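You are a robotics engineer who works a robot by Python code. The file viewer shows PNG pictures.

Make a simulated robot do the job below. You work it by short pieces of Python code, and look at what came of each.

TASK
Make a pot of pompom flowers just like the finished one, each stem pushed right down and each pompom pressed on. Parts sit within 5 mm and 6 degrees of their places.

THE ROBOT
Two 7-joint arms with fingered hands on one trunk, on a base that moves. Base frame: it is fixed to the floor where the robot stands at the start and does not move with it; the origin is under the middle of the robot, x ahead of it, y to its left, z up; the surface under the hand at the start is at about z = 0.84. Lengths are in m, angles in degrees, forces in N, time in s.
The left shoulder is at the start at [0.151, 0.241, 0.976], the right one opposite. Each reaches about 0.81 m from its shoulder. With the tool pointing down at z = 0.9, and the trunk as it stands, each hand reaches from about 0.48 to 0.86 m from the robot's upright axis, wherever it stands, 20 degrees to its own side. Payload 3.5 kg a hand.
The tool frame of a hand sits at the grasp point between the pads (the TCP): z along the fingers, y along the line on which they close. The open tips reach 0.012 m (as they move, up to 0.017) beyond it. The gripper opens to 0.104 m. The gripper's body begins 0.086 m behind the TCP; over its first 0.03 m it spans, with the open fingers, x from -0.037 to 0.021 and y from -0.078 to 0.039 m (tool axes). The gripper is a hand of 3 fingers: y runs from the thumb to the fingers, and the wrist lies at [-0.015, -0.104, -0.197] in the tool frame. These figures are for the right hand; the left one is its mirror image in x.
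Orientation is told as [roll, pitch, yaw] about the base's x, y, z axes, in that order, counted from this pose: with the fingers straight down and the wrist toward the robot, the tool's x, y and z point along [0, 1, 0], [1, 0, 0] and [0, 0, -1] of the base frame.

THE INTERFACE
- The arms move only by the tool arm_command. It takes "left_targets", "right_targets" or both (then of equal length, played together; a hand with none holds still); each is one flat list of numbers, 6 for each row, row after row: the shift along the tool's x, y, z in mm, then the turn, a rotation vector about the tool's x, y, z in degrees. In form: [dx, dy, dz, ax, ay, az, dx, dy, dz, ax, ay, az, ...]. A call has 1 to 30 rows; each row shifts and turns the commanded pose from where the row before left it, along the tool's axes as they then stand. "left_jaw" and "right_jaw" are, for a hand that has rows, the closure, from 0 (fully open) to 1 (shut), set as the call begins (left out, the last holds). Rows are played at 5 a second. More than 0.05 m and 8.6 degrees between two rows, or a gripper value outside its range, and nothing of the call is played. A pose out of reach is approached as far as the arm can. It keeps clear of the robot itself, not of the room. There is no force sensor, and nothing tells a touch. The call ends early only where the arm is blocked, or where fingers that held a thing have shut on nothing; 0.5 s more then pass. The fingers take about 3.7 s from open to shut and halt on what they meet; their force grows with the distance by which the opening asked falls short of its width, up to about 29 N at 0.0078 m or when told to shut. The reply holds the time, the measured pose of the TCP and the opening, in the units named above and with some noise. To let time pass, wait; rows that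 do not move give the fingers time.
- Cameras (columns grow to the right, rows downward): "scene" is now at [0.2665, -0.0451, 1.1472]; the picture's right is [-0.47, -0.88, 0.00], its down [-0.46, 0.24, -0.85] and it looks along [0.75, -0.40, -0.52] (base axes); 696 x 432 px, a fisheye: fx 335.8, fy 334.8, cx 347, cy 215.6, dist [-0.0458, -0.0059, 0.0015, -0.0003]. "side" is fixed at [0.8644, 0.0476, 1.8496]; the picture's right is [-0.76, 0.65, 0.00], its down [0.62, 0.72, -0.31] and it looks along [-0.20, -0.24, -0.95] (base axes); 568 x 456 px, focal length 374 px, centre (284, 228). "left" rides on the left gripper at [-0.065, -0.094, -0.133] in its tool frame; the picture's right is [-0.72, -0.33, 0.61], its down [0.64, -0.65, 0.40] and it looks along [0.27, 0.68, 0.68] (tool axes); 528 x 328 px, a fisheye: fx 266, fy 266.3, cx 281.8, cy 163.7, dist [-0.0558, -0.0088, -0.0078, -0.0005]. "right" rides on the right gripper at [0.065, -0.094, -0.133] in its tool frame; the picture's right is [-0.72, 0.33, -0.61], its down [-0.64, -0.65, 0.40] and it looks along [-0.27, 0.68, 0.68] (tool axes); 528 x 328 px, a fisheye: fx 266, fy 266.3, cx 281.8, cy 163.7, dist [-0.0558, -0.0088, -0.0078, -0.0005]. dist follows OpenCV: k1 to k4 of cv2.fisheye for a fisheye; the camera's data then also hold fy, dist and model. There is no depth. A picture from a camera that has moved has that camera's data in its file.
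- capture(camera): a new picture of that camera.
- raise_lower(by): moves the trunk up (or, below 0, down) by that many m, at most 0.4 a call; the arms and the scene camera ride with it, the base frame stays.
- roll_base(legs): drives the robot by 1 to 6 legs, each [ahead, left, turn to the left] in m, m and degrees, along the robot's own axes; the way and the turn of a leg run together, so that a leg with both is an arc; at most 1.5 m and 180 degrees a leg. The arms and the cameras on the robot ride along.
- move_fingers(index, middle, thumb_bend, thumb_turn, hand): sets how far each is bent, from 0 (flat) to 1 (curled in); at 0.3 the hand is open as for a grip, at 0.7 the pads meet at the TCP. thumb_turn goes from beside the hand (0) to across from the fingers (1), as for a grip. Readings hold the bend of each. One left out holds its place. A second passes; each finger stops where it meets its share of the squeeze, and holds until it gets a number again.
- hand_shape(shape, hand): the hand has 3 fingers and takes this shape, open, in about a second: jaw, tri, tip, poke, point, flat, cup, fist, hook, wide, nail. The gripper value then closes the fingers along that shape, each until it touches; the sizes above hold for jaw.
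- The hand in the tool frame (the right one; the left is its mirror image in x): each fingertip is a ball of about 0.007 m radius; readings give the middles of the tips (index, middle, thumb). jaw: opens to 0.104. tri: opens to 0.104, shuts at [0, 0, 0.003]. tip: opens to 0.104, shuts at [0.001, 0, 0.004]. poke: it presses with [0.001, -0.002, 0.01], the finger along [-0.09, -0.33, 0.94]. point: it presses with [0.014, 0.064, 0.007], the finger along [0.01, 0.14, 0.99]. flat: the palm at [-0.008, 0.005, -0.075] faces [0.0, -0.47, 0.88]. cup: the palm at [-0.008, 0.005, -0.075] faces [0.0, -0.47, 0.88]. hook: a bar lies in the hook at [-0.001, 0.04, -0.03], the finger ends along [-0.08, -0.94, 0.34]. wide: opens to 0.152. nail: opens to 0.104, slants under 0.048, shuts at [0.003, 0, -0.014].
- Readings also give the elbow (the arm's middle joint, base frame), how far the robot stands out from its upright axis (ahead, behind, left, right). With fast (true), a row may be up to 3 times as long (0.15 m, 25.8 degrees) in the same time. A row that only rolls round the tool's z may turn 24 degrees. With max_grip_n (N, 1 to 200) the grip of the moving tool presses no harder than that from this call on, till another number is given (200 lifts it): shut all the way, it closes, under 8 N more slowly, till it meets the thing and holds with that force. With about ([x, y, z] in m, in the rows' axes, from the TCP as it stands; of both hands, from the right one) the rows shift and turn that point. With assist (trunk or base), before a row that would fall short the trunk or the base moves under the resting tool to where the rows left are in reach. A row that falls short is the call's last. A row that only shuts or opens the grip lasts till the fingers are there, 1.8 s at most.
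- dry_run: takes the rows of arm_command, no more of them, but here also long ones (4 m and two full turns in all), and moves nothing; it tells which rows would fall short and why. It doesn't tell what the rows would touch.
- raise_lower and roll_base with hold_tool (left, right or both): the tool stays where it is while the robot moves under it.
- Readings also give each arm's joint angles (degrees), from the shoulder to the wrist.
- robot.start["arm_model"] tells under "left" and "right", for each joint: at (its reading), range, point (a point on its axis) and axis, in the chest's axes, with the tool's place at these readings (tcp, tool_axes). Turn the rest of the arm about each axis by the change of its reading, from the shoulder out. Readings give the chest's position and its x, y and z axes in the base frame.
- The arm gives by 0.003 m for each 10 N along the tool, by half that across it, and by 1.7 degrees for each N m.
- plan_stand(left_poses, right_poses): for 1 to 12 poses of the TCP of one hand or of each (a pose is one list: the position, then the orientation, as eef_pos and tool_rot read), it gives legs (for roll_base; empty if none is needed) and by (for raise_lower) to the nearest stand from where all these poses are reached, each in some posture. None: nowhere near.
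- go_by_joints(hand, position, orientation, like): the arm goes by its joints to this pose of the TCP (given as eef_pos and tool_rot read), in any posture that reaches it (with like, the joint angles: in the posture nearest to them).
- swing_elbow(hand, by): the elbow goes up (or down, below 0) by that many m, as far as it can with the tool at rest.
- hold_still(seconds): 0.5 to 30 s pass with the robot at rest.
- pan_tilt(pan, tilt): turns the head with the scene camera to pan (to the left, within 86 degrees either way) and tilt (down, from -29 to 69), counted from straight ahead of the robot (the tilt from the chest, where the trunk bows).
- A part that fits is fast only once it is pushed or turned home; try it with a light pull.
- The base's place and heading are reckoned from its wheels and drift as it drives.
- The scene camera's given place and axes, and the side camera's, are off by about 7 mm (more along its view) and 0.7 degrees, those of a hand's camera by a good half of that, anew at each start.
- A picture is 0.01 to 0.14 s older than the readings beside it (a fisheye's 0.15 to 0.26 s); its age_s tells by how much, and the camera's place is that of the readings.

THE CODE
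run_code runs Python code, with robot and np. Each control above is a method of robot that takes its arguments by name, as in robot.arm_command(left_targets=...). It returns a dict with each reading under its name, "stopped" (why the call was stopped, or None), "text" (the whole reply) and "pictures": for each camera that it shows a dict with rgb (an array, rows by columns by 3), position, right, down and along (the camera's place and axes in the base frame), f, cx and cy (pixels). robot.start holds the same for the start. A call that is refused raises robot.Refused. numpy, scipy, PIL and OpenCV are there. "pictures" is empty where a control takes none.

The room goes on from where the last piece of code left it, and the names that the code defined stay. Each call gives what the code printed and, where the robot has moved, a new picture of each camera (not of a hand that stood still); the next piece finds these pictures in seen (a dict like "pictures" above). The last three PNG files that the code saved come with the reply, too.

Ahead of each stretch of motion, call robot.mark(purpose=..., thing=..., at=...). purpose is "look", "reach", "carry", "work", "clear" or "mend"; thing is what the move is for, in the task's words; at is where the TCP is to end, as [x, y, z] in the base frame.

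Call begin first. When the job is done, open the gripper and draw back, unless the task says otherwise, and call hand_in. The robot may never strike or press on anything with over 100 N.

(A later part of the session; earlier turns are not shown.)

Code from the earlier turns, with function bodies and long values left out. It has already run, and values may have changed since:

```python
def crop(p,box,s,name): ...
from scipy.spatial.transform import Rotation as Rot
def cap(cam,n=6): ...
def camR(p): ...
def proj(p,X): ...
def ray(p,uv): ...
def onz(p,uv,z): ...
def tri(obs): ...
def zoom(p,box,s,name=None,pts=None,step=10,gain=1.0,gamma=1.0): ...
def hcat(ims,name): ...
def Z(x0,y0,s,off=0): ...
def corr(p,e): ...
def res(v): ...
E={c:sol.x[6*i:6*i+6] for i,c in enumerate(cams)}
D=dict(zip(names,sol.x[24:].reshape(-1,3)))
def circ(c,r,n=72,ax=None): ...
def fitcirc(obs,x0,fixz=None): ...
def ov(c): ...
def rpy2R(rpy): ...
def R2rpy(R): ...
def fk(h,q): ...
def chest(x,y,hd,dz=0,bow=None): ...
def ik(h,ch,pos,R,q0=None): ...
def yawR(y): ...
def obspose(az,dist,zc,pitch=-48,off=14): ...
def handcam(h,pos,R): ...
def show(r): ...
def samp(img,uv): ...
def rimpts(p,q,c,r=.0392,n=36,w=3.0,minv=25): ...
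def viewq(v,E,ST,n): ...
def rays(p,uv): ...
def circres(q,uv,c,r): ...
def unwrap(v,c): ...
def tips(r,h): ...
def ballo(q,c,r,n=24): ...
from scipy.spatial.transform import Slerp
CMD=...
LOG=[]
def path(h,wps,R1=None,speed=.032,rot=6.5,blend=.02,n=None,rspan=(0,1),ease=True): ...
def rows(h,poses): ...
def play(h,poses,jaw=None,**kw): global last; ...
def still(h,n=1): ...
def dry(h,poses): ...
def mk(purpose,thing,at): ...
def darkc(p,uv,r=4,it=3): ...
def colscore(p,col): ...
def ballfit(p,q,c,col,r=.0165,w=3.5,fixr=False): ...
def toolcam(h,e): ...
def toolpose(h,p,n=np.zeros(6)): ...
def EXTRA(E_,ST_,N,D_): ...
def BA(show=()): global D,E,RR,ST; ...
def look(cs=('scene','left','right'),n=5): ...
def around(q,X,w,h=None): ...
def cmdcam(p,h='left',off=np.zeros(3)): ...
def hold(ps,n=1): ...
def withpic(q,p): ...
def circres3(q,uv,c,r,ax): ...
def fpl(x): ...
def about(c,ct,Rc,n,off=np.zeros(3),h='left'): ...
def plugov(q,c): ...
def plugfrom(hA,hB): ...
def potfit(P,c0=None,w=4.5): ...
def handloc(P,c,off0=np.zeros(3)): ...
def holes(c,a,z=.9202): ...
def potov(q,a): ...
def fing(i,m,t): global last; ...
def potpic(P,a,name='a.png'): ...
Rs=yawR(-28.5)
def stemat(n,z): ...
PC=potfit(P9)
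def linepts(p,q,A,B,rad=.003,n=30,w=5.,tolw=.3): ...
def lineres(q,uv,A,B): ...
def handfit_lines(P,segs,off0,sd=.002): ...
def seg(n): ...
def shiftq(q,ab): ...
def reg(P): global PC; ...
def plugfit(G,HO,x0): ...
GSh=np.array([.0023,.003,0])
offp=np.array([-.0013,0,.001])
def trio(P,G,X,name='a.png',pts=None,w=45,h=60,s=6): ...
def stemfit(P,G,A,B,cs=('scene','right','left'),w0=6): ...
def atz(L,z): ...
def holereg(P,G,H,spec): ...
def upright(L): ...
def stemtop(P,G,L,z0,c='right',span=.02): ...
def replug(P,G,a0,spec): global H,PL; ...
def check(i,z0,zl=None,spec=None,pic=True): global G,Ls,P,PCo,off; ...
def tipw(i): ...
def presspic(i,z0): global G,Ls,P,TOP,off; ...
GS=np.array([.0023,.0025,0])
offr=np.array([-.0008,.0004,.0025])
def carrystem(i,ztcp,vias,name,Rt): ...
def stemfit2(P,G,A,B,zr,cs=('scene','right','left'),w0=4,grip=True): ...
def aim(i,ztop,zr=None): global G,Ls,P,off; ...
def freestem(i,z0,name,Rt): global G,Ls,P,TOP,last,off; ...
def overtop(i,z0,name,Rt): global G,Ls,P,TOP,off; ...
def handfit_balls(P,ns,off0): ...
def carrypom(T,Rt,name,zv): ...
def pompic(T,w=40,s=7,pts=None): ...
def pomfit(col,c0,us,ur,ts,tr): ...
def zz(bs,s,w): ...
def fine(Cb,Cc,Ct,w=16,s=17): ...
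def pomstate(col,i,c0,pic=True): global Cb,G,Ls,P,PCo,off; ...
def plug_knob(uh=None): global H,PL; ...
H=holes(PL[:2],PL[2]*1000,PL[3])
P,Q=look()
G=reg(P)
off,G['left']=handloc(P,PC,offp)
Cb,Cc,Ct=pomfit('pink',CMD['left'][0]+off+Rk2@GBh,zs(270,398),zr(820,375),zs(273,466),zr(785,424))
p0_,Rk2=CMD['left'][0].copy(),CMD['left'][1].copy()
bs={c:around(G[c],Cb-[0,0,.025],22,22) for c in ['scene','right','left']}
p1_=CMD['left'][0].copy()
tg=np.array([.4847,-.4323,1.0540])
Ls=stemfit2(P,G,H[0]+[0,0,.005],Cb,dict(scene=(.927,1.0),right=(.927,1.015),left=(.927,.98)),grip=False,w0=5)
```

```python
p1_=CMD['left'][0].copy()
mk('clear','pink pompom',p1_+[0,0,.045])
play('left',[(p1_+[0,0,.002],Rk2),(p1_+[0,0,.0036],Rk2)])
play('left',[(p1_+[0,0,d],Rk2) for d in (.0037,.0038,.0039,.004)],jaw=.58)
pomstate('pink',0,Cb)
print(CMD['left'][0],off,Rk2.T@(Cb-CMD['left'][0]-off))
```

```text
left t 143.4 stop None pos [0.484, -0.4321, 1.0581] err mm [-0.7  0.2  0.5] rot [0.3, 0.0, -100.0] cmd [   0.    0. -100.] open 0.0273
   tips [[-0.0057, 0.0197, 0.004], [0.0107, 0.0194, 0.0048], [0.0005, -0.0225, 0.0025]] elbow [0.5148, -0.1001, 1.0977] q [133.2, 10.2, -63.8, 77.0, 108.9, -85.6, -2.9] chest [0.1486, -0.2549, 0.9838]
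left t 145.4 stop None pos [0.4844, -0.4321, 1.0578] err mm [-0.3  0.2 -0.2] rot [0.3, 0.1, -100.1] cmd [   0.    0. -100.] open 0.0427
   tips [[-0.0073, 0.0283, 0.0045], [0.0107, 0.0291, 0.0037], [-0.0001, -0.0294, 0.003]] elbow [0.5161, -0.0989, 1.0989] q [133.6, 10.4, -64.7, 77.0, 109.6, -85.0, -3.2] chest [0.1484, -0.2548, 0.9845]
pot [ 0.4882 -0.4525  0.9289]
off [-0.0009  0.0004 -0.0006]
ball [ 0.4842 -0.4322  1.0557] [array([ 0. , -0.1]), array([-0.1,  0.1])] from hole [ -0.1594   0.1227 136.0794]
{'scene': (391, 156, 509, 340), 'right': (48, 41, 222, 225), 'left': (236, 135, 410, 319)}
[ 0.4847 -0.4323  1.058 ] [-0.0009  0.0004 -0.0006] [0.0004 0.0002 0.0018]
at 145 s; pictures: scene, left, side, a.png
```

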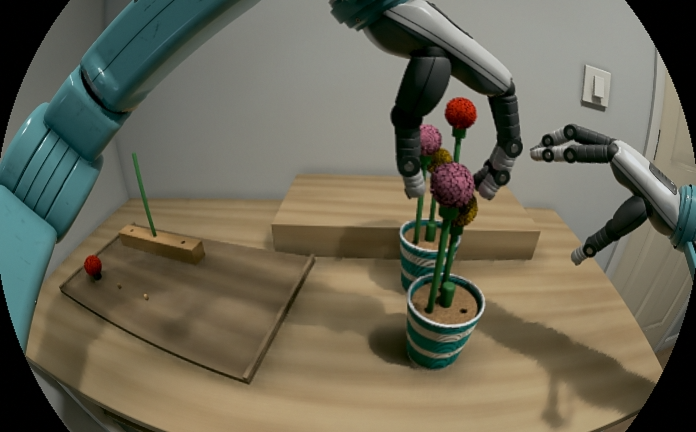

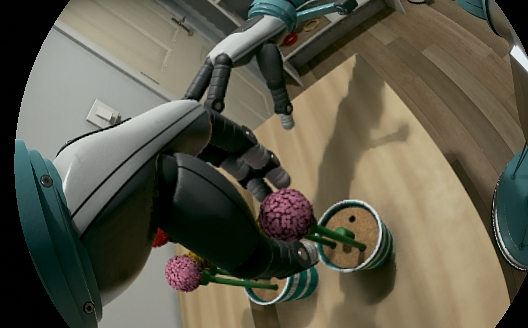

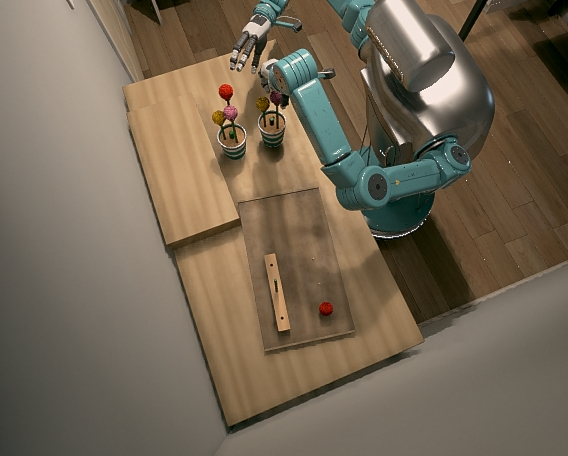

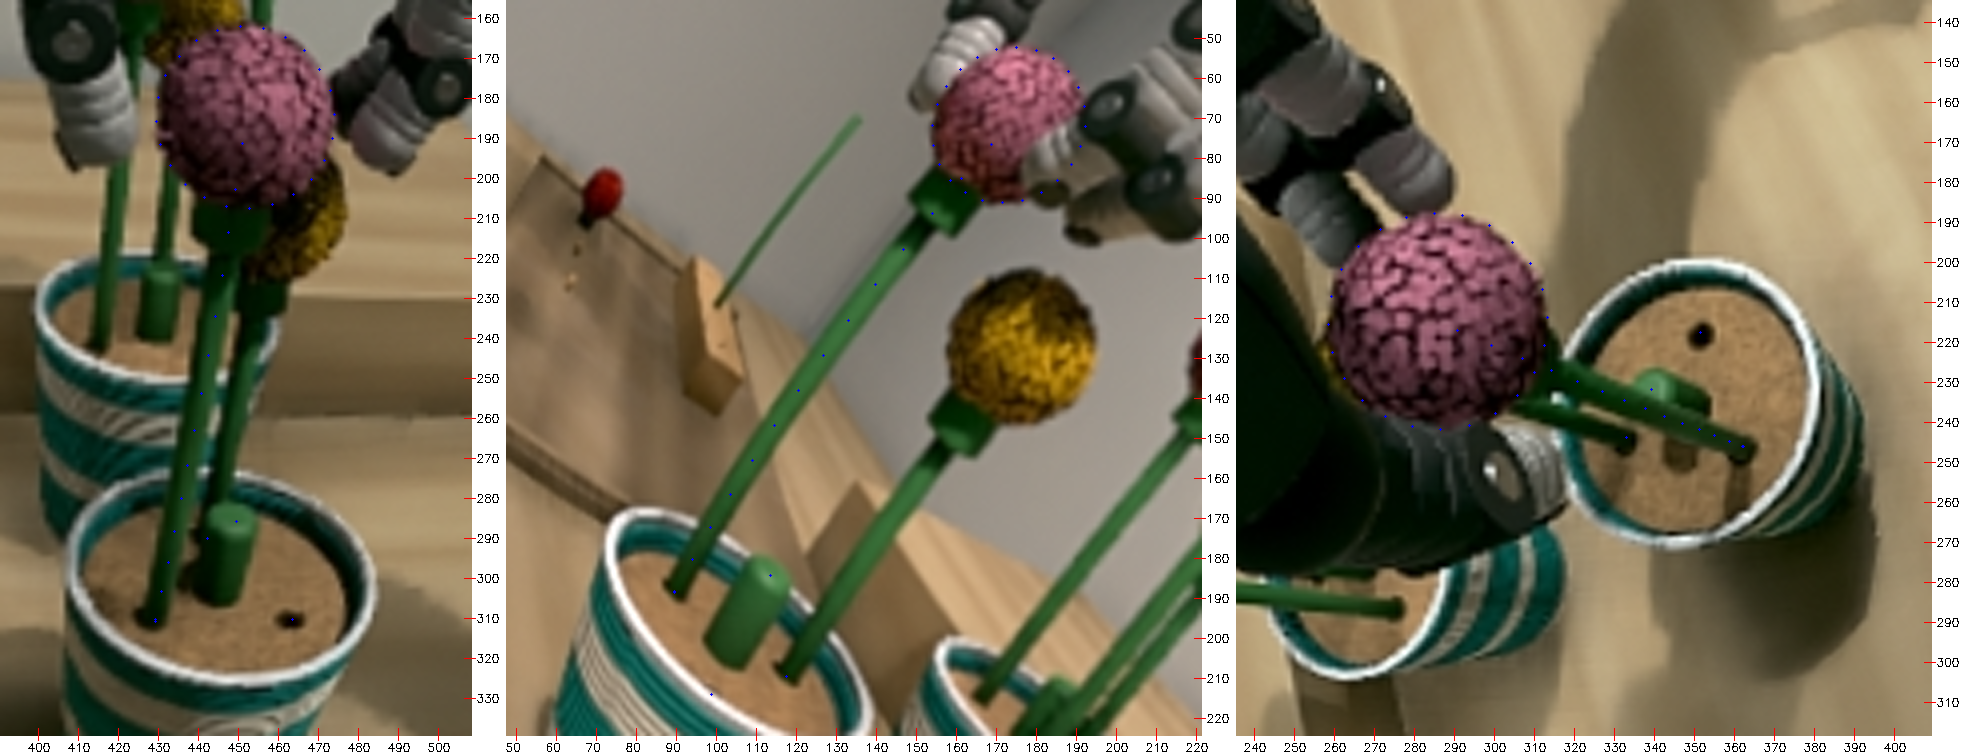

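```python
for k,(h,p,R,r) in enumerate(LOG):
    if h=='left' and r['clock']>55: print(k,r['clock'],np.round(p,4),np.round(R2rpy(R),1),r['left_opening'],np.round(np.degrees((R.T@[0,0,-1])[:2]),1))
print(P['scene']['position'],P['right']['position'])
```

```text
23 56.4 [ 0.5036 -0.4558  0.9668] [  4.1  -3.5 -60.1] 0.0001 [-4.1 -3.5]
24 57.4 [ 0.5036 -0.4558  0.9723] [  4.1  -3.5 -60.1] 0.0001 [-4.1 -3.5]
25 61.4 [ 0.4998 -0.4509  0.9683] [  4.1  -3.5 -60.1] 0.0001 [-4.1 -3.5]
26 64.4 [ 0.5069 -0.4613  1.0282] [  0.   0. -60.] 0.0263 [ 0. -0.]
27 68.0 [ 0.5086 -0.4557  1.0122] [  0.   0. -60.] 0.0 [ 0. -0.]
28 69.3 [ 0.5116 -0.4565  1.0087] [  0.   0. -60.] 0.0 [ 0. -0.]
29 74.5 [ 0.8134 -0.019   1.024 ] [  0.    0.  -28.5] 0.0 [-0.  0.]
30 76.8 [ 0.8156 -0.017   1.016 ] [  0.    0.  -28.5] 0.0404 [-0.  0.]
31 80.4 [ 0.8131 -0.0183  0.9748] [  0.    0.  -28.5] 0.0255 [-0.  0.]
32 87.7 [ 0.4792 -0.4312  1.057 ] [  0.   0. -60.] 0.0001 [0. 0.]
33 89.1 [ 0.4768 -0.4307  1.049 ] [  4.7  -2.6 -60.1] 0.0001 [-4.7 -2.6]
34 91.2 [ 0.4768 -0.4307  1.018 ] [  4.7  -2.6 -60.1] 0.0001 [-4.7 -2.6]
35 93.9 [ 0.4703 -0.41    1.0579] [  0.   0. -60.] 0.0256 [-0.  0.]
36 96.1 [ 0.4782 -0.4105  1.0434] [  0.   0. -60.] 0.0193 [-0.  0.]
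37 97.8 [ 0.4782 -0.4105  1.0634] [  0.   0. -60.] 0.0387 [-0.  0.]
38 101.7 [ 0.6824 -0.026   0.9144] [  0.   0. -45.] 0.0487 [ 0. -0.]
39 103.0 [ 0.6826 -0.0252  0.8772] [  0.   0. -45.] 0.0487 [ 0. -0.]
40 109.4 [ 0.5097 -0.4562  1.0399] [   0.    0. -105.] 0.0286 [0. 0.]
41 110.1 [ 0.5078 -0.455   1.0354] [   0.    0. -105.] 0.0286 [0. 0.]
42 111.4 [ 0.5078 -0.455   1.0229] [   0.    0. -105.] 0.0286 [0. 0.]
43 114.0 [ 0.5078 -0.4556  1.0169] [   0.    0. -105.] 0.0267 [0. 0.]
44 115.5 [ 0.5097 -0.46    1.0129] [   0.    0. -105.] 0.026 [0. 0.]
45 116.6 [ 0.5118 -0.46    1.0189] [   0.    0. -105.] 0.0224 [0. 0.]
46 117.3 [ 0.5118 -0.46    1.0229] [   0.    0. -105.] 0.0224 [0. 0.]
47 118.6 [ 0.5118 -0.4605  1.0089] [   0.    0. -105.] 0.0225 [0. 0.]
48 120.3 [ 0.5118 -0.4605  1.0119] [   0.    0. -105.] 0.0429 [0. 0.]
49 121.5 [ 0.5073 -0.4591  1.051 ] [   0.    0. -105.] 0.0429 [0. 0.]
50 123.8 [ 0.5071 -0.4599  1.0365] [   0.    0. -105.] 0.0102 [0. 0.]
51 125.8 [ 0.5071 -0.4617  1.0645] [   0.    0. -105.] 0.0098 [0. 0.]
52 129.6 [ 0.649  -0.0872  0.9146] [  0.   0. -45.] 0.0493 [ 0. -0.]
53 131.0 [ 0.6488 -0.0872  0.879 ] [  0.   0. -45.] 0.0493 [ 0. -0.]
54 136.6 [ 0.4918 -0.426   1.0768] [   0.    0. -100.] 0.0276 [0. 0.]
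55 138.2 [ 0.4913 -0.4275  1.0623] [   0.    0. -100.] 0.0276 [0. 0.]
56 139.5 [ 0.4839 -0.4331  1.0548] [   0.    0. -100.] 0.0274 [0. 0.]
57 140.7 [ 0.4844 -0.4329  1.0693] [   0.    0. -100.] 0.0277 [0. 0.]
58 141.4 [ 0.4844 -0.4329  1.0733] [   0.    0. -100.] 0.0277 [0. 0.]
59 142.7 [ 0.4847 -0.4323  1.054 ] [   0.    0. -100.] 0.0272 [0. 0.]
60 143.4 [ 0.4847 -0.4323  1.0576] [   0.    0. -100.] 0.0273 [0. 0.]
61 145.4 [ 0.4847 -0.4323  1.058 ] [   0.    0. -100.] 0.0427 [0. 0.]
[ 0.2877 -0.2949  1.1525] [ 0.3026 -0.581   1.0384]
at 145 s; pictures: none, as the robot has not moved
```

```python
zg=1.0135
tgL=stemat('L',zg)-Rs@GS-offr
p1_=CMD['left'][0].copy()
mk('reach','long stem',tgL)
ps=[(p1_+[0,0,d],Rk2) for d in (.004,.012,.023,.036)]
sv_=CMD['left']; CMD['left']=list(ps[-1])
ps+=path('left',[p1_+[0.004,0.012,.058],[.56,-.27,1.12],tgL+[-.01,-.01,.075],tgL+[0,0,.043]],Rs,blend=.014,speed=.038,rspan=(.1,.88)); CMD['left']=sv_
ps=hold(ps)
print(len(ps),robot.dry_run(left_targets=rows('left',ps))['text'])
play('left',ps)
P,Q=look(); G=reg(P)
o_,q_,nn=handfit_lines(P,[seg('L')],offr); print(o_,nn)
pts=np.array([stemat('L',z) for z in list(np.arange(.879,1.03,.01))+[1.0325]]+[D['Mb'],D['Sb']])
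zoom(P['left'],around(q_,stemat('L',.97),110,80),6,'a.png',pts=np.vstack([proj(q_,pts),ballo(q_,D['red'],.0177)]));
for col,c0 in (('pink',[.4842,-.4322,1.0557]),('yel',[.508,-.46,1.021])):
    c0=np.array(c0)
    print(col,tri([(G[c],ballfit(P[c],G[c],c0,col,r=.0177,w=5,fixr=True)[0]) for c in ['scene','right']]))
```

```text
25 every row is in reach
left fingertips at the last pose, as now bent (base frame): [[0.801, -0.099, 1.05], [0.81, -0.084, 1.051], [0.752, -0.066, 1.052]]
left t 150.7 stop None pos [0.7777, -0.0816, 1.055] err mm [-2.  -1.3  1. ] rot [0.2, 0.0, -28.6] cmd [  0.    0.  -28.5] open 0.0428
   tips [[-0.0073, 0.0283, 0.0045], [0.0107, 0.0291, 0.0037], [-0.0001, -0.0294, 0.003]] elbow [0.5022, 0.0921, 1.0802] q [137.9, 47.8, -75.4, 62.6, 85.6, -91.5, 6.8] chest [0.1493, -0.2538, 0.9837]
pot [ 0.4881 -0.4529  0.9292]
[-0.0007 -0.0002  0.0025] [30]
pink (array([ 0.4849, -0.4325,  1.0562]), [array([-0.2,  0.5]), array([ 0.4, -0.2])])
yel (array([ 0.5085, -0.4601,  1.0207]), [array([-0.1,  0.2]), array([ 0.2, -0.1])])
at 151 s; pictures: scene, left, side, a.png
```

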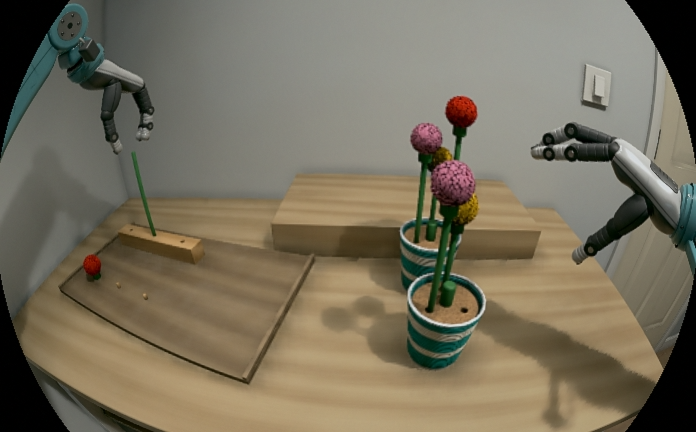

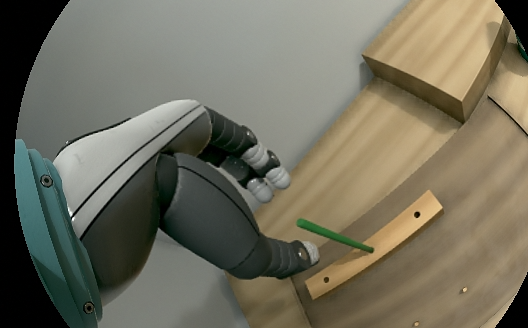

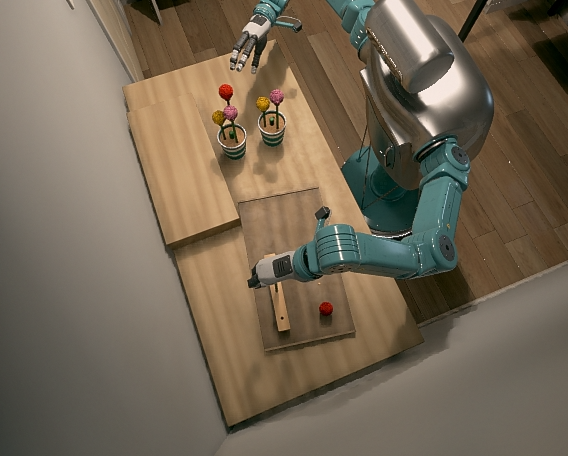

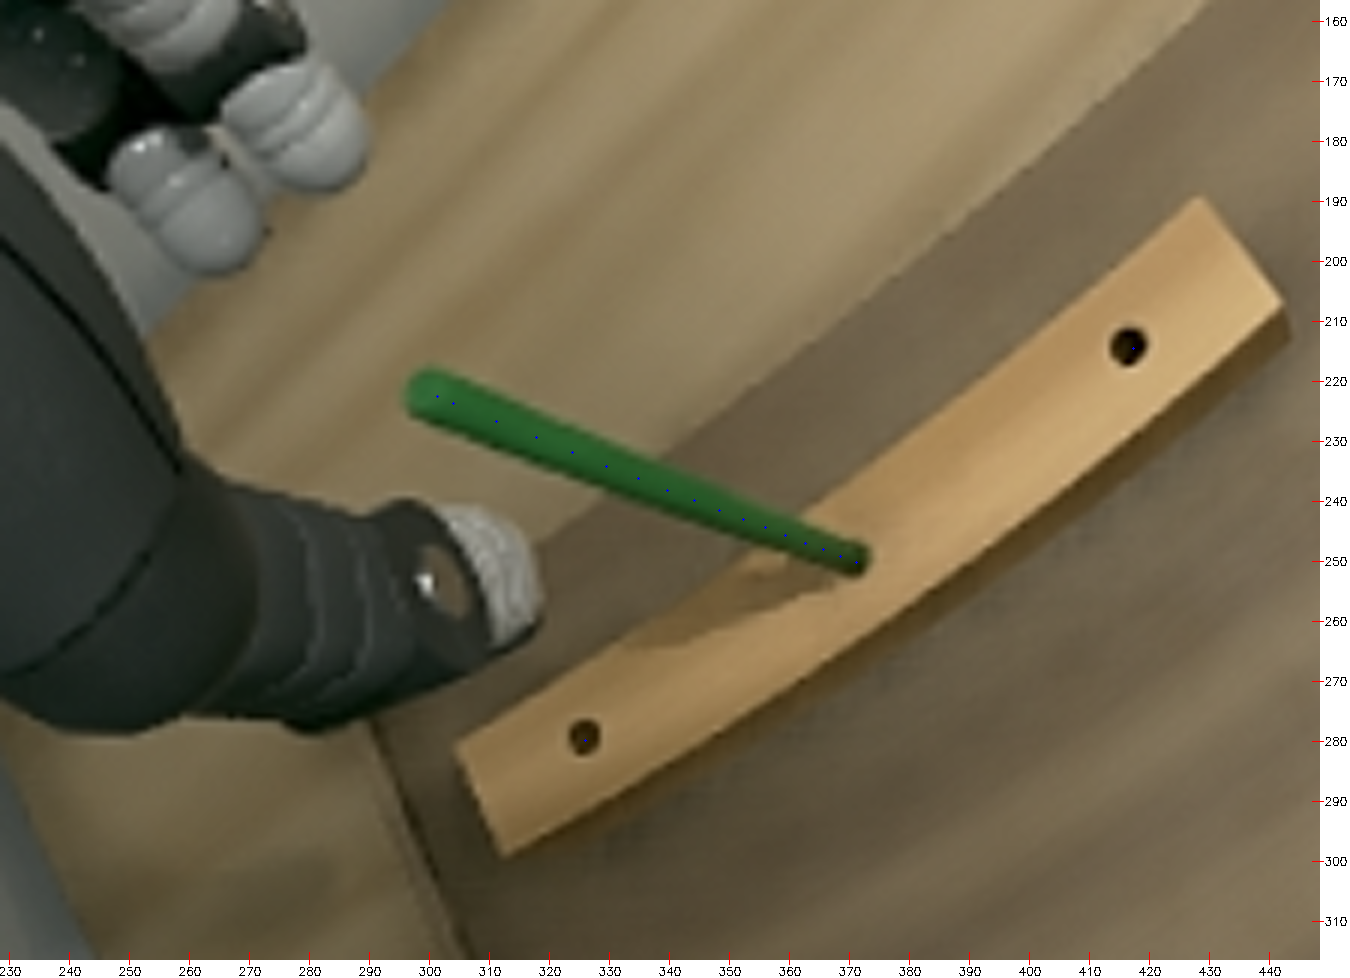

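```python
tgL=stemat('L',zg)-Rs@GS-np.array([-.0009,.0001,.0025])
mk('reach','long stem',tgL)
play('left',hold(path('left',[tgL],Rs,n=5)),jaw=.76)
P,Q=look(); G=reg(P)
o_,q_,nn=handfit_lines(P,[(stemat('L',.885),stemat('L',1.005))],offr); print(o_,nn,'stem in tool',Rs.T@(stemat('L',zg)-CMD['left'][0]-o_))
pts=np.array([stemat('L',z) for z in list(np.arange(.879,1.03,.01))+[1.0325]]+[D['Mb'],D['Sb']])
hcat([zoom(P['left'],around(q_,stemat('L',.99),110,70),5,pts=proj(q_,pts)),zoom(P['scene'],around(G['scene'],stemat('L',1.02),35,40),9)],'a.png');
h1=plug_knob()
```

```text
left t 152.0 stop None pos [0.7781, -0.0805, 1.0108] err mm [-1.7 -0.5 -0.2] rot [0.2, 0.0, -28.6] cmd [  0.    0.  -28.5] open 0.0249
   tips [[-0.0061, 0.0189, 0.0042], [0.0108, 0.0193, 0.0038], [-0.0004, -0.021, 0.0025]] elbow [0.5018, 0.114, 1.0531] q [132.3, 52.9, -74.9, 71.7, 85.0, -87.4, 10.4] chest [0.1494, -0.2537, 0.9837]
pot [ 0.4882 -0.4528  0.9292]
[-0.0008  0.0001  0.0025] [30] stem in tool [ 0.0022  0.0024 -0.    ]
hole1 (array([ 0.4723, -0.4666,  0.9196]),) [ 0.4723 -0.4666  0.9196]
at 152 s; pictures: scene, left, side, a.png
```

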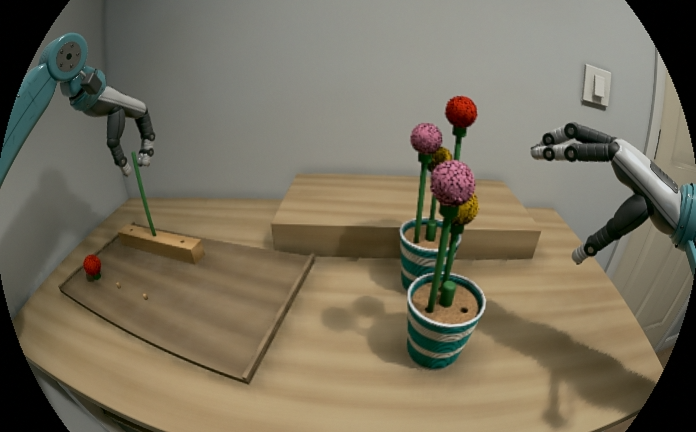

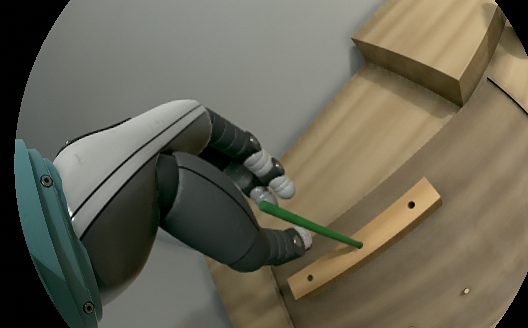

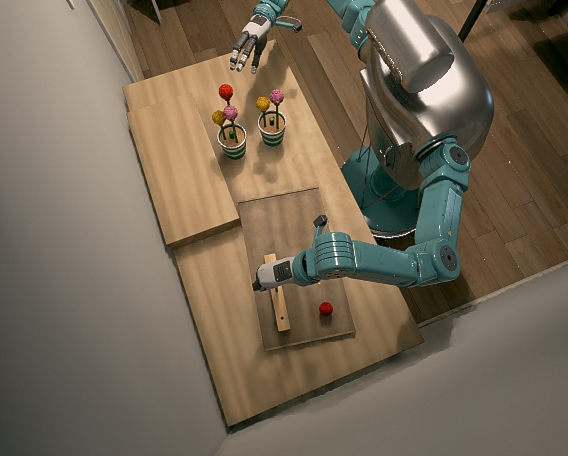

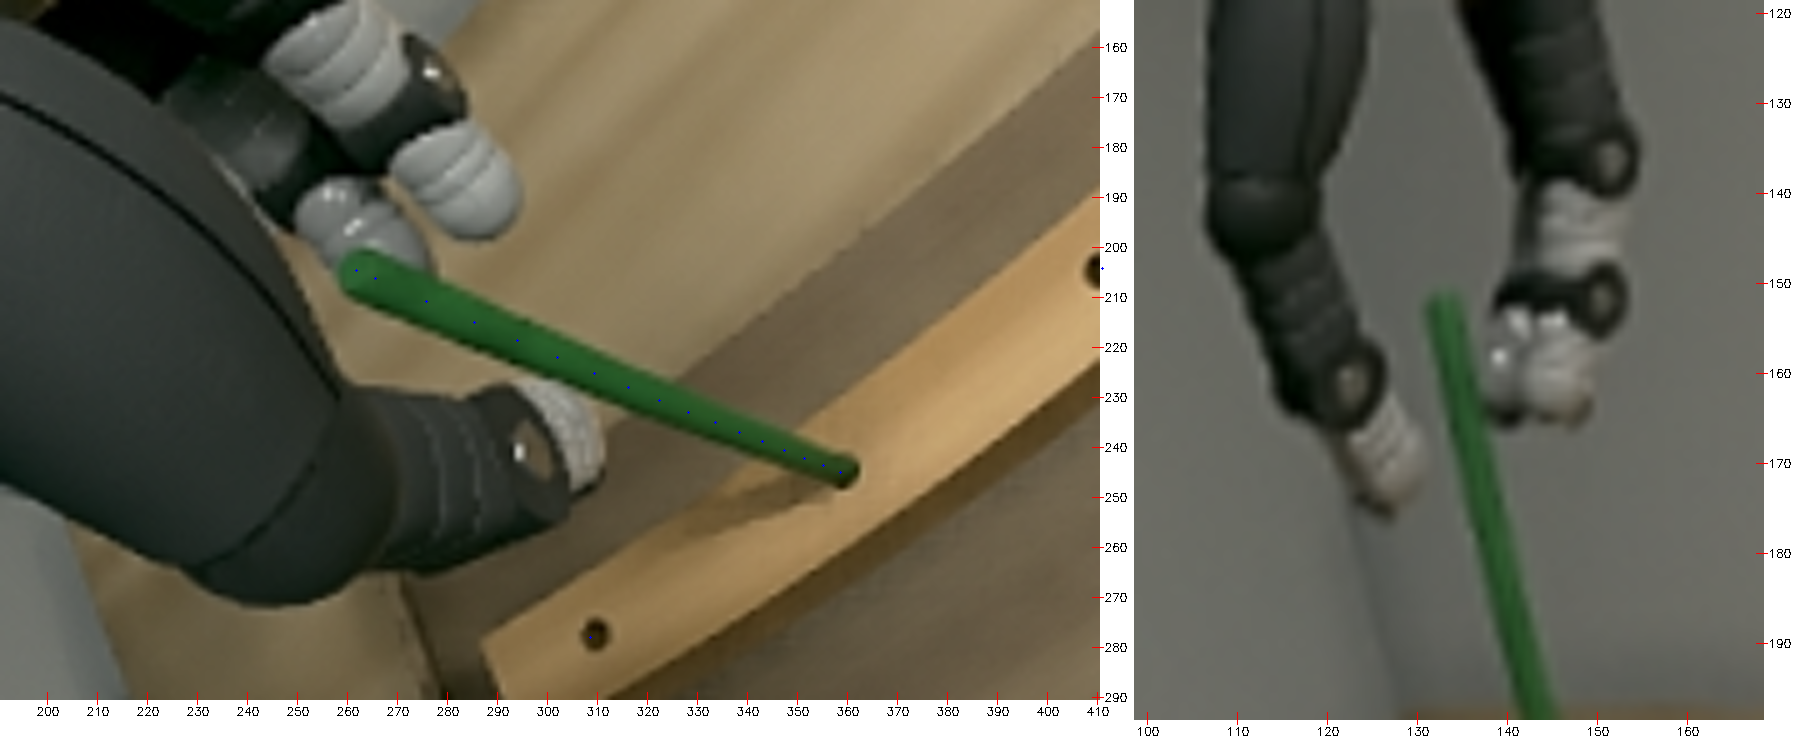

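```python
H[1]=[.4724,-.4666,.9196]
PK=np.array([.4845,-.4323,1.0557]); YL=np.array([.5085,-.460,1.021])
def planL(yaw,vias,n=24,tl=(4.5,-3.0),ztcp=1.094):
    Rt=rpy2R([tl[0],tl[1],yaw]); tg=np.r_[H[1][:2],ztcp]-Rt@GSh-offp; p_=CMD['left'][0]
    ps=[(p_+[0,0,d],Rs) for d in (.003,.009,.018,.029,.042)]
    sv_=CMD['left']; CMD['left']=list(ps[-1])
    full=path('left',[p_+[0,0,.07]]+vias+[tg+[0,0,.016],tg],Rt,blend=.011,n=400,rspan=(.05,.7),ease=False); CMD['left']=sv_
    v=np.interp(np.arange(n),[0,3,n-11,n-7,n-3,n-1],[.5,1,1,.55,.36,.12]); u=np.cumsum(v)/v.sum()
    ps+=[full[int(round(x*400))-1] for x in u]
    X=np.array([p for p,R in ps]); st=np.linalg.norm(np.diff(X,axis=0),axis=1)
    d=min(np.linalg.norm((p+R@GSh-PK)[:2]) for p,R in full)
    print('yaw',yaw,'rows',len(ps),'max step',st.max().round(4),'gap to pink',round(d-.0177-.0033,4))
    return ps,Rt,tg
for yaw in (-48,-52):
    ps,Rt,tg=planL(yaw,[[.47,-.365,1.12],[.440,-.42,1.12],[.446,-.459,1.116]])
    r=robot.dry_run(left_targets=rows('left',hold(ps))); print(r['text'])
print([ (j['range']) for j in robot.start['arm_model']['left']['joints']] if 'joints' in robot.start['arm_model']['left'] else robot.start['arm_model']['left'].keys())
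```

```text
yaw -48 rows 29 max step 0.0342 gap to pink 0.015
every row is in reach
left fingertips at the last pose, as now bent (base frame): [[0.478, -0.484, 1.09], [0.492, -0.474, 1.091], [0.456, -0.451, 1.089]]
yaw -52 rows 29 max step 0.0342 gap to pink 0.015
every row is in reach
left fingertips at the last pose, as now bent (base frame): [[0.477, -0.485, 1.089], [0.491, -0.475, 1.091], [0.457, -0.449, 1.089]]
dict_keys(['at', 'range', 'point', 'axis', 'slides', 'tcp', 'tool_axes'])
at 152 s; pictures: scene, side
```

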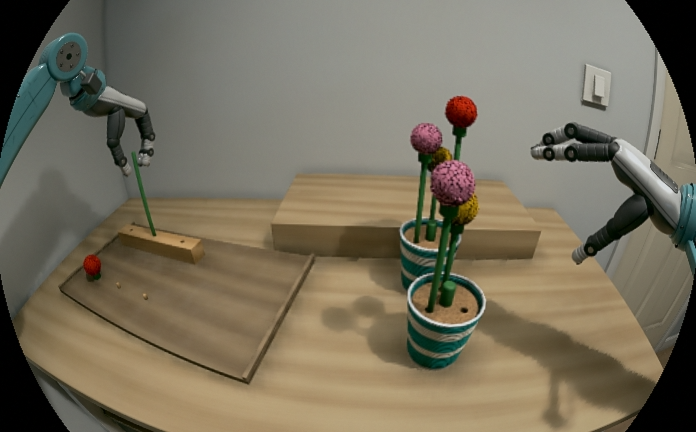

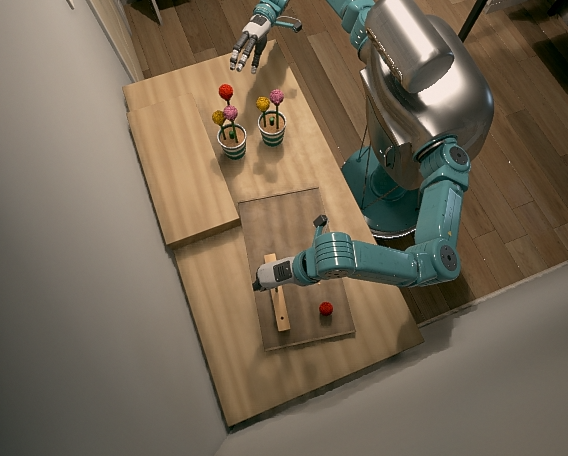

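```python
for xx in (.44,.42,.40,.38,.36):
    ps,Rt,tg=planL(-51,[[xx+.03,-.365,1.12],[xx,-.42,1.12],[xx+.006,-.459,1.116]])
    r=robot.dry_run(left_targets=rows('left',hold(ps))); print(r['text'][:260])
ps,Rt,tg=planL(-51,[[.47,-.365,1.12],[.440,-.42,1.12],[.446,-.459,1.116]])
for p,R in ps[14:]: print(np.round(p,4),round(np.linalg.norm((p+R@GSh-PK)[:2])-.021,4),np.round(p+R@[.015,-.104,-.197],3),np.round(p+R@[-.065,-.094,-.133],3))
print(robot.start['arm_model']['left']['range'])
```

```text
yaw -51 rows 29 max step 0.0342 gap to pink 0.015
every row is in reach
left fingertips at the last pose, as now bent (base frame): [[0.478, -0.485, 1.089], [0.491, -0.475, 1.091], [0.457, -0.45, 1.089]]
yaw -51 rows 29 max step 0.0362 gap to pink 0.015
every row is in reach
left fingertips at the last pose, as now bent (base frame): [[0.478, -0.485, 1.089], [0.492, -0.475, 1.091], [0.457, -0.45, 1.089]]
yaw -51 rows 29 max step 0.0382 gap to pink 0.015
every row is in reach
left fingertips at the last pose, as now bent (base frame): [[0.478, -0.485, 1.089], [0.492, -0.475, 1.091], [0.457, -0.45, 1.089]]
yaw -51 rows 29 max step 0.0402 gap to pink 0.015
every row is in reach
left fingertips at the last pose, as now bent (base frame): [[0.478, -0.485, 1.089], [0.492, -0.475, 1.091], [0.457, -0.45, 1.089]]
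yaw -51 rows 29 max step 0.0423 gap to pink 0.015
every row is in reach
left fingertips at the last pose, as now bent (base frame): [[0.478, -0.485, 1.089], [0.492, -0.475, 1.091], [0.457, -0.45, 1.089]]
yaw -51 rows 29 max step 0.0342 gap to pink 0.015
[ 0.5823 -0.2617  1.1059] 0.1771 [ 0.505 -0.181  1.299] [ 0.461 -0.245  1.231]
[ 0.5572 -0.2848  1.109 ] 0.1446 [ 0.481 -0.202  1.302] [ 0.436 -0.264  1.234]
[ 0.5332 -0.3068  1.112 ] 0.1143 [ 0.459 -0.222  1.304] [ 0.412 -0.282  1.236]
[ 0.5092 -0.3289  1.1151] 0.0854 [ 0.436 -0.242  1.307] [ 0.387 -0.3    1.238]
[ 0.4842 -0.352   1.1182] 0.0585 [ 0.412 -0.264  1.31 ] [ 0.362 -0.321  1.241]
[ 0.466  -0.3731  1.1199] 0.0392 [ 0.394 -0.285  1.312] [ 0.344 -0.342  1.242]
[ 0.4529 -0.3964  1.12  ] 0.0238 [ 0.381 -0.308  1.312] [ 0.331 -0.366  1.242]
[ 0.4442 -0.4149  1.1198] 0.0192 [ 0.372 -0.326  1.312] [ 0.322 -0.384  1.242]
[ 0.4424 -0.4331  1.1186] 0.0175 [ 0.37  -0.345  1.31 ] [ 0.321 -0.402  1.241]
[ 0.4453 -0.4483  1.1168] 0.0183 [ 0.373 -0.36   1.309] [ 0.324 -0.418  1.239]
[ 0.4522 -0.4585  1.1141] 0.0184 [ 0.38  -0.37   1.306] [ 0.33  -0.428  1.237]
[ 0.4616 -0.4631  1.1097] 0.0161 [ 0.389 -0.375  1.302] [ 0.34  -0.432  1.232]
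[ 0.4676 -0.465   1.1027] 0.0151 [ 0.395 -0.377  1.295] [ 0.346 -0.434  1.225]
[ 0.4694 -0.4655  1.0966] 0.015 [ 0.397 -0.377  1.288] [ 0.348 -0.435  1.219]
[ 0.47   -0.4657  1.0927] 0.015 [ 0.398 -0.377  1.285] [ 0.348 -0.435  1.215]
[[-66.0, 170.0], [-23.0, 147.0], [-147.0, 147.0], [2.0, 144.0], [-164.0, 164.0], [-115.0, 115.0], [-172.0, 172.0]]
at 152 s; pictures: scene, side
```

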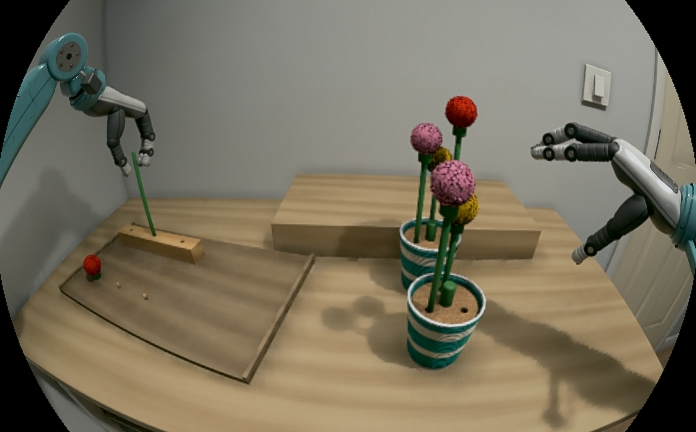

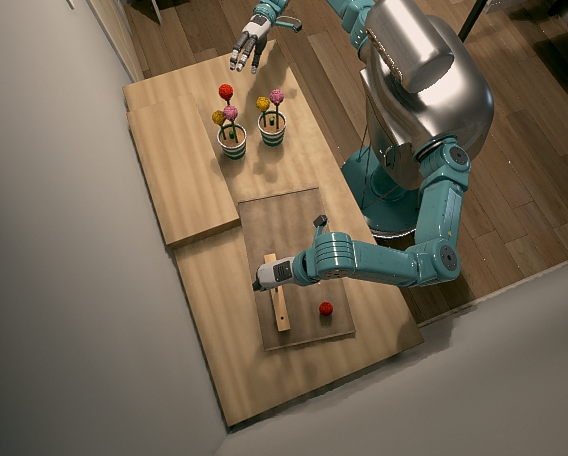

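```python
S_=cap('side',3); qs=corr(S_,E['side']) if 'side' in E else S_
for uv in [(367,22),(385,52),(408,88)]:
    print(uv,[np.round(onz(qs,np.array(uv,float),z),3) for z in (1.15,1.2,1.25)])
pts=[p+R@[-.065,-.094,-.133] for p,R in ps[14:]]+[p+R@[.015,-.104,-.197] for p,R in ps[14:]]+[P['scene']['position']]
zoom(S_,(250,0,480,150),6,'a.png',pts=proj(qs,np.array(pts)));
```

```text
(367, 22) [array([ 0.227, -0.398,  1.15 ]), array([ 0.273, -0.367,  1.2  ]), array([ 0.319, -0.335,  1.25 ])]
(385, 52) [array([ 0.258, -0.307,  1.15 ]), array([ 0.301, -0.282,  1.2  ]), array([ 0.345, -0.256,  1.25 ])]
(408, 88) [array([ 0.29 , -0.202,  1.15 ]), array([ 0.331, -0.184,  1.2  ]), array([ 0.372, -0.167,  1.25 ])]
at 152 s; pictures: a.png
```

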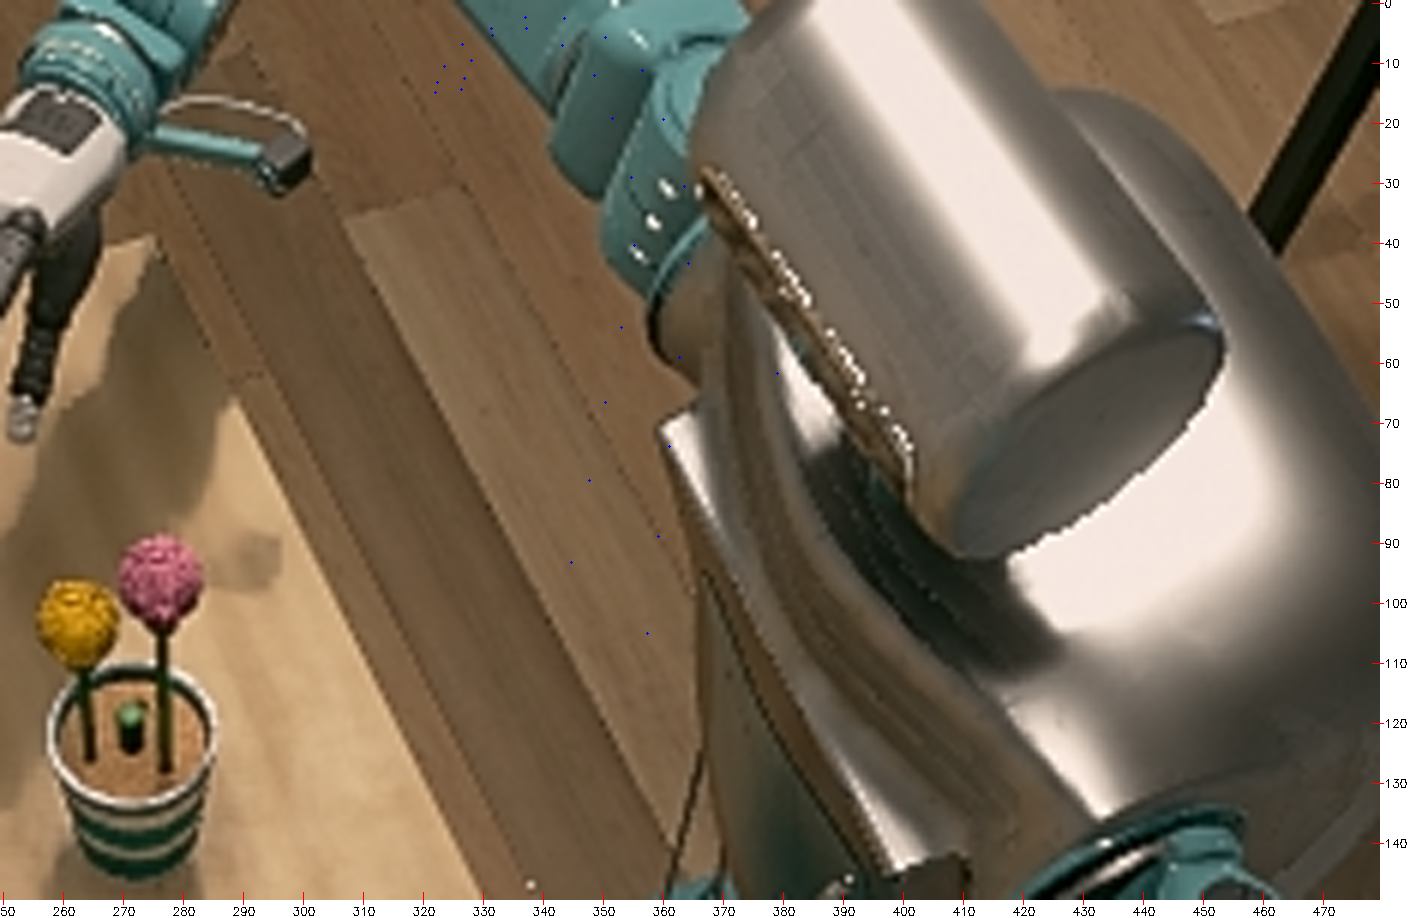

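```python
RL=rpy2R([4.5,-3.0,-53]); R0_=yawR(-56)
tg=np.r_[H[1][:2],1.094]-RL@GSh-offp; p_=CMD['left'][0].copy()
ps=[(p_+[0,0,d],Rs) for d in (.003,.009,.018,.029,.042)]
sv_=CMD['left']; CMD['left']=list(ps[-1])
full=path('left',[p_+[0,0,.07],[.474,-.365,1.122],[.443,-.42,1.122],[.448,-.459,1.118],tg+[0,0,.016],tg],R0_,blend=.011,n=400,rspan=(.05,.7),ease=False); CMD['left']=sv_
n=24; v=np.interp(np.arange(n),[0,3,n-11,n-7,n-3,n-1],[.5,1,1,.55,.36,.12]); u=np.cumsum(v)/v.sum()
ps+=[full[int(round(x*400))-1] for x in u]
sl=Slerp([0,1],Rot.from_matrix([R0_,RL]))
for k,t in zip(range(-5,0),(.1,.35,.65,.9,1)): ps[k]=(ps[k][0],sl(t).as_matrix())
ps=hold(ps); print(len(ps),robot.dry_run(left_targets=rows('left',ps))['text'])
fing(.703,.703,.71)
Pl=cap('left',3); q_=cmdcam(Pl,off=o_)
zoom(Pl,around(q_,stemat('L',.99),110,70),6,'a.png',pts=proj(q_,np.array([stemat('L',z) for z in np.arange(.879,1.03,.01)])));
psL=ps
```

```text
30 every row is in reach
left fingertips at the last pose, as now bent (base frame): [[0.477, -0.485, 1.09], [0.491, -0.475, 1.091], [0.457, -0.449, 1.089]]
fingers t 153.2 None [0.69, 0.7, 0.7, 1.0] [[-0.0059, 0.0071, 0.0039], [0.0111, 0.0069, 0.0039], [-0.001, -0.006, 0.0029]] 0.0 [-1.8 -0.5 -0.1]
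at 153 s; pictures: scene, left, side, a.png
```

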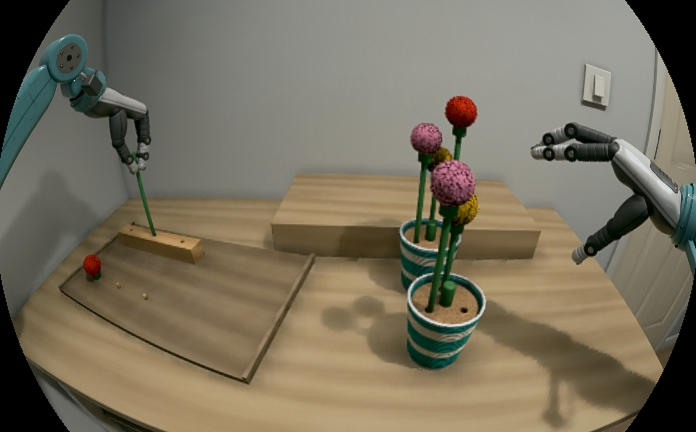

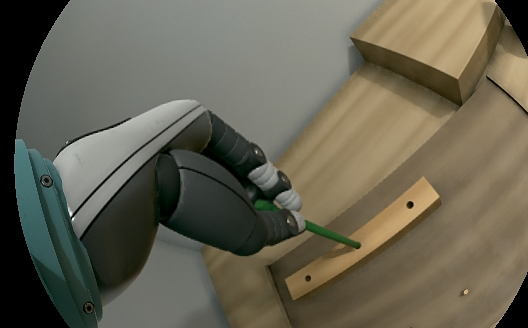

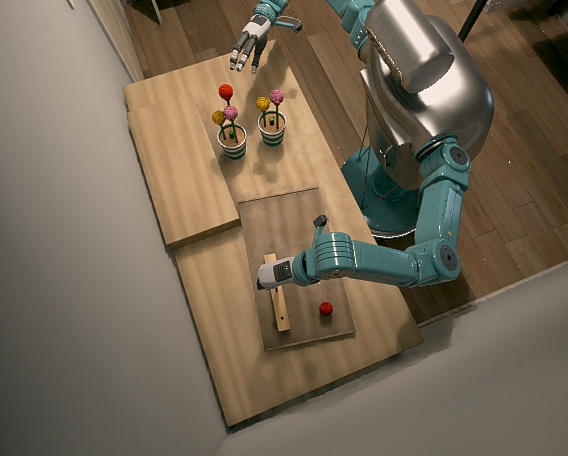

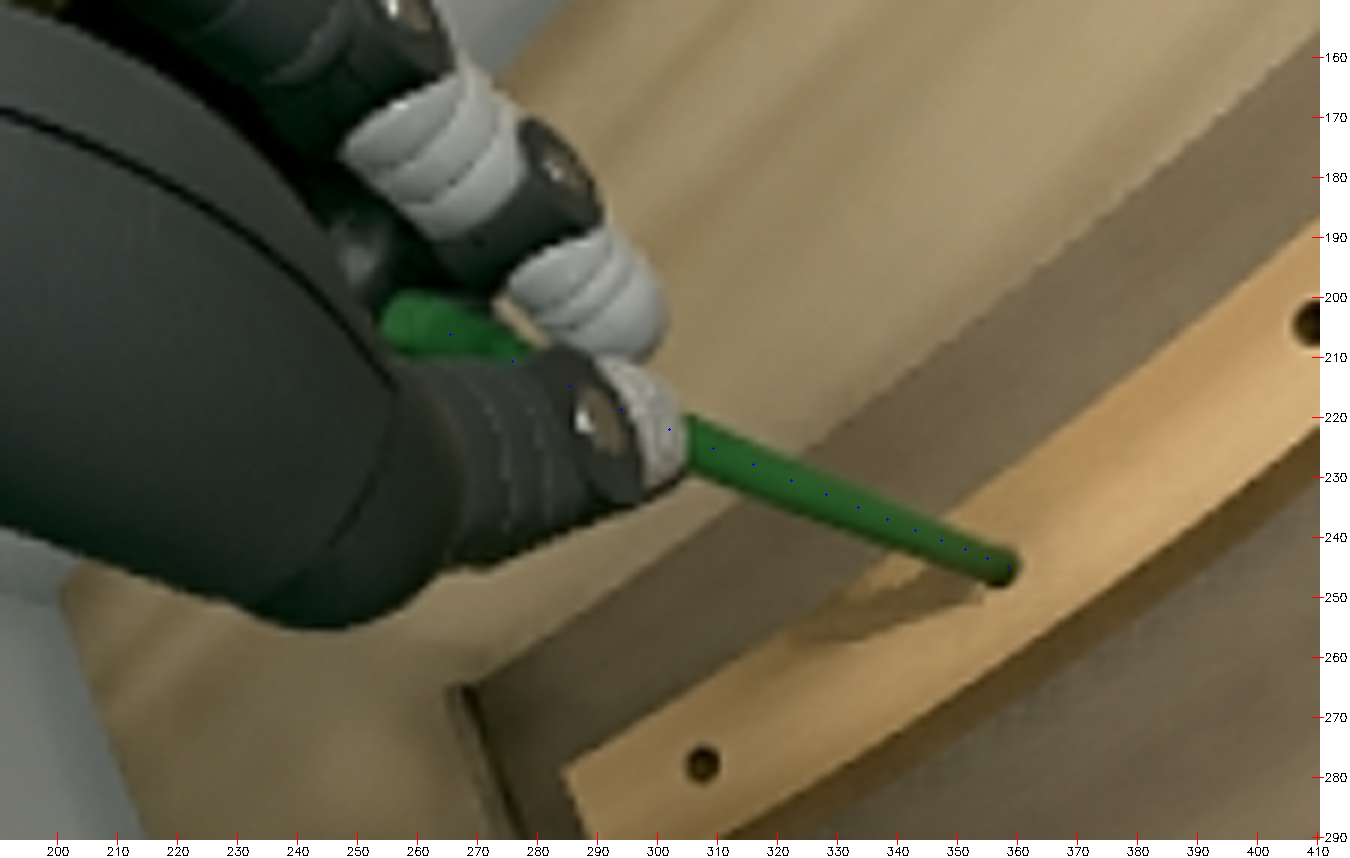

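```python
mk('carry','long stem',tg-[0,0,.039])
play('left',psL)
P,Q=look(); G=reg(P); off,G['left']=handloc(P,PC,offp); print(off)
h1=plug_knob()
gp=CMD['left'][0]+off+CMD['left'][1]@GSh; print('grip',gp)
bs=trio(P,G,H[1]+[0,0,.012],pts=np.array(list(circ(H[1],.004,16))+[[*H[1][:2],z] for z in np.arange(.93,.97,.005)]),w=25,h=30,s=11)
```

```text
left t 159.5 stop None pos [0.4697, -0.4662, 1.0928] err mm [-0.4 -0.6  0.1] rot [4.4, -3.0, -52.9] cmd [  4.5  -3.  -53. ] open 0.0
   tips [[-0.0059, 0.0071, 0.0039], [0.0107, 0.0059, 0.0038], [0.0007, -0.0062, 0.0033]] elbow [0.4596, -0.1276, 1.1691] q [150.6, 2.3, -74.8, 78.4, 93.0, -88.5, 48.0] chest [0.1491, -0.2536, 0.9842]
pot [ 0.4882 -0.4526  0.929 ]
[-0.0016 -0.0005 -0.0004]
hole1 (array([ 0.4724, -0.4663,  0.9198]), [array([-0.2, -0.2]), array([ 0.2, -0.1])]) [ 0.4723 -0.4665  0.9196]
grip [ 0.4721 -0.4671  1.0926]
{'scene': (441, 271, 491, 331), 'right': (79, 173, 129, 233), 'left': (353, 217, 403, 277)}
at 160 s; pictures: scene, left, side, a.png
```

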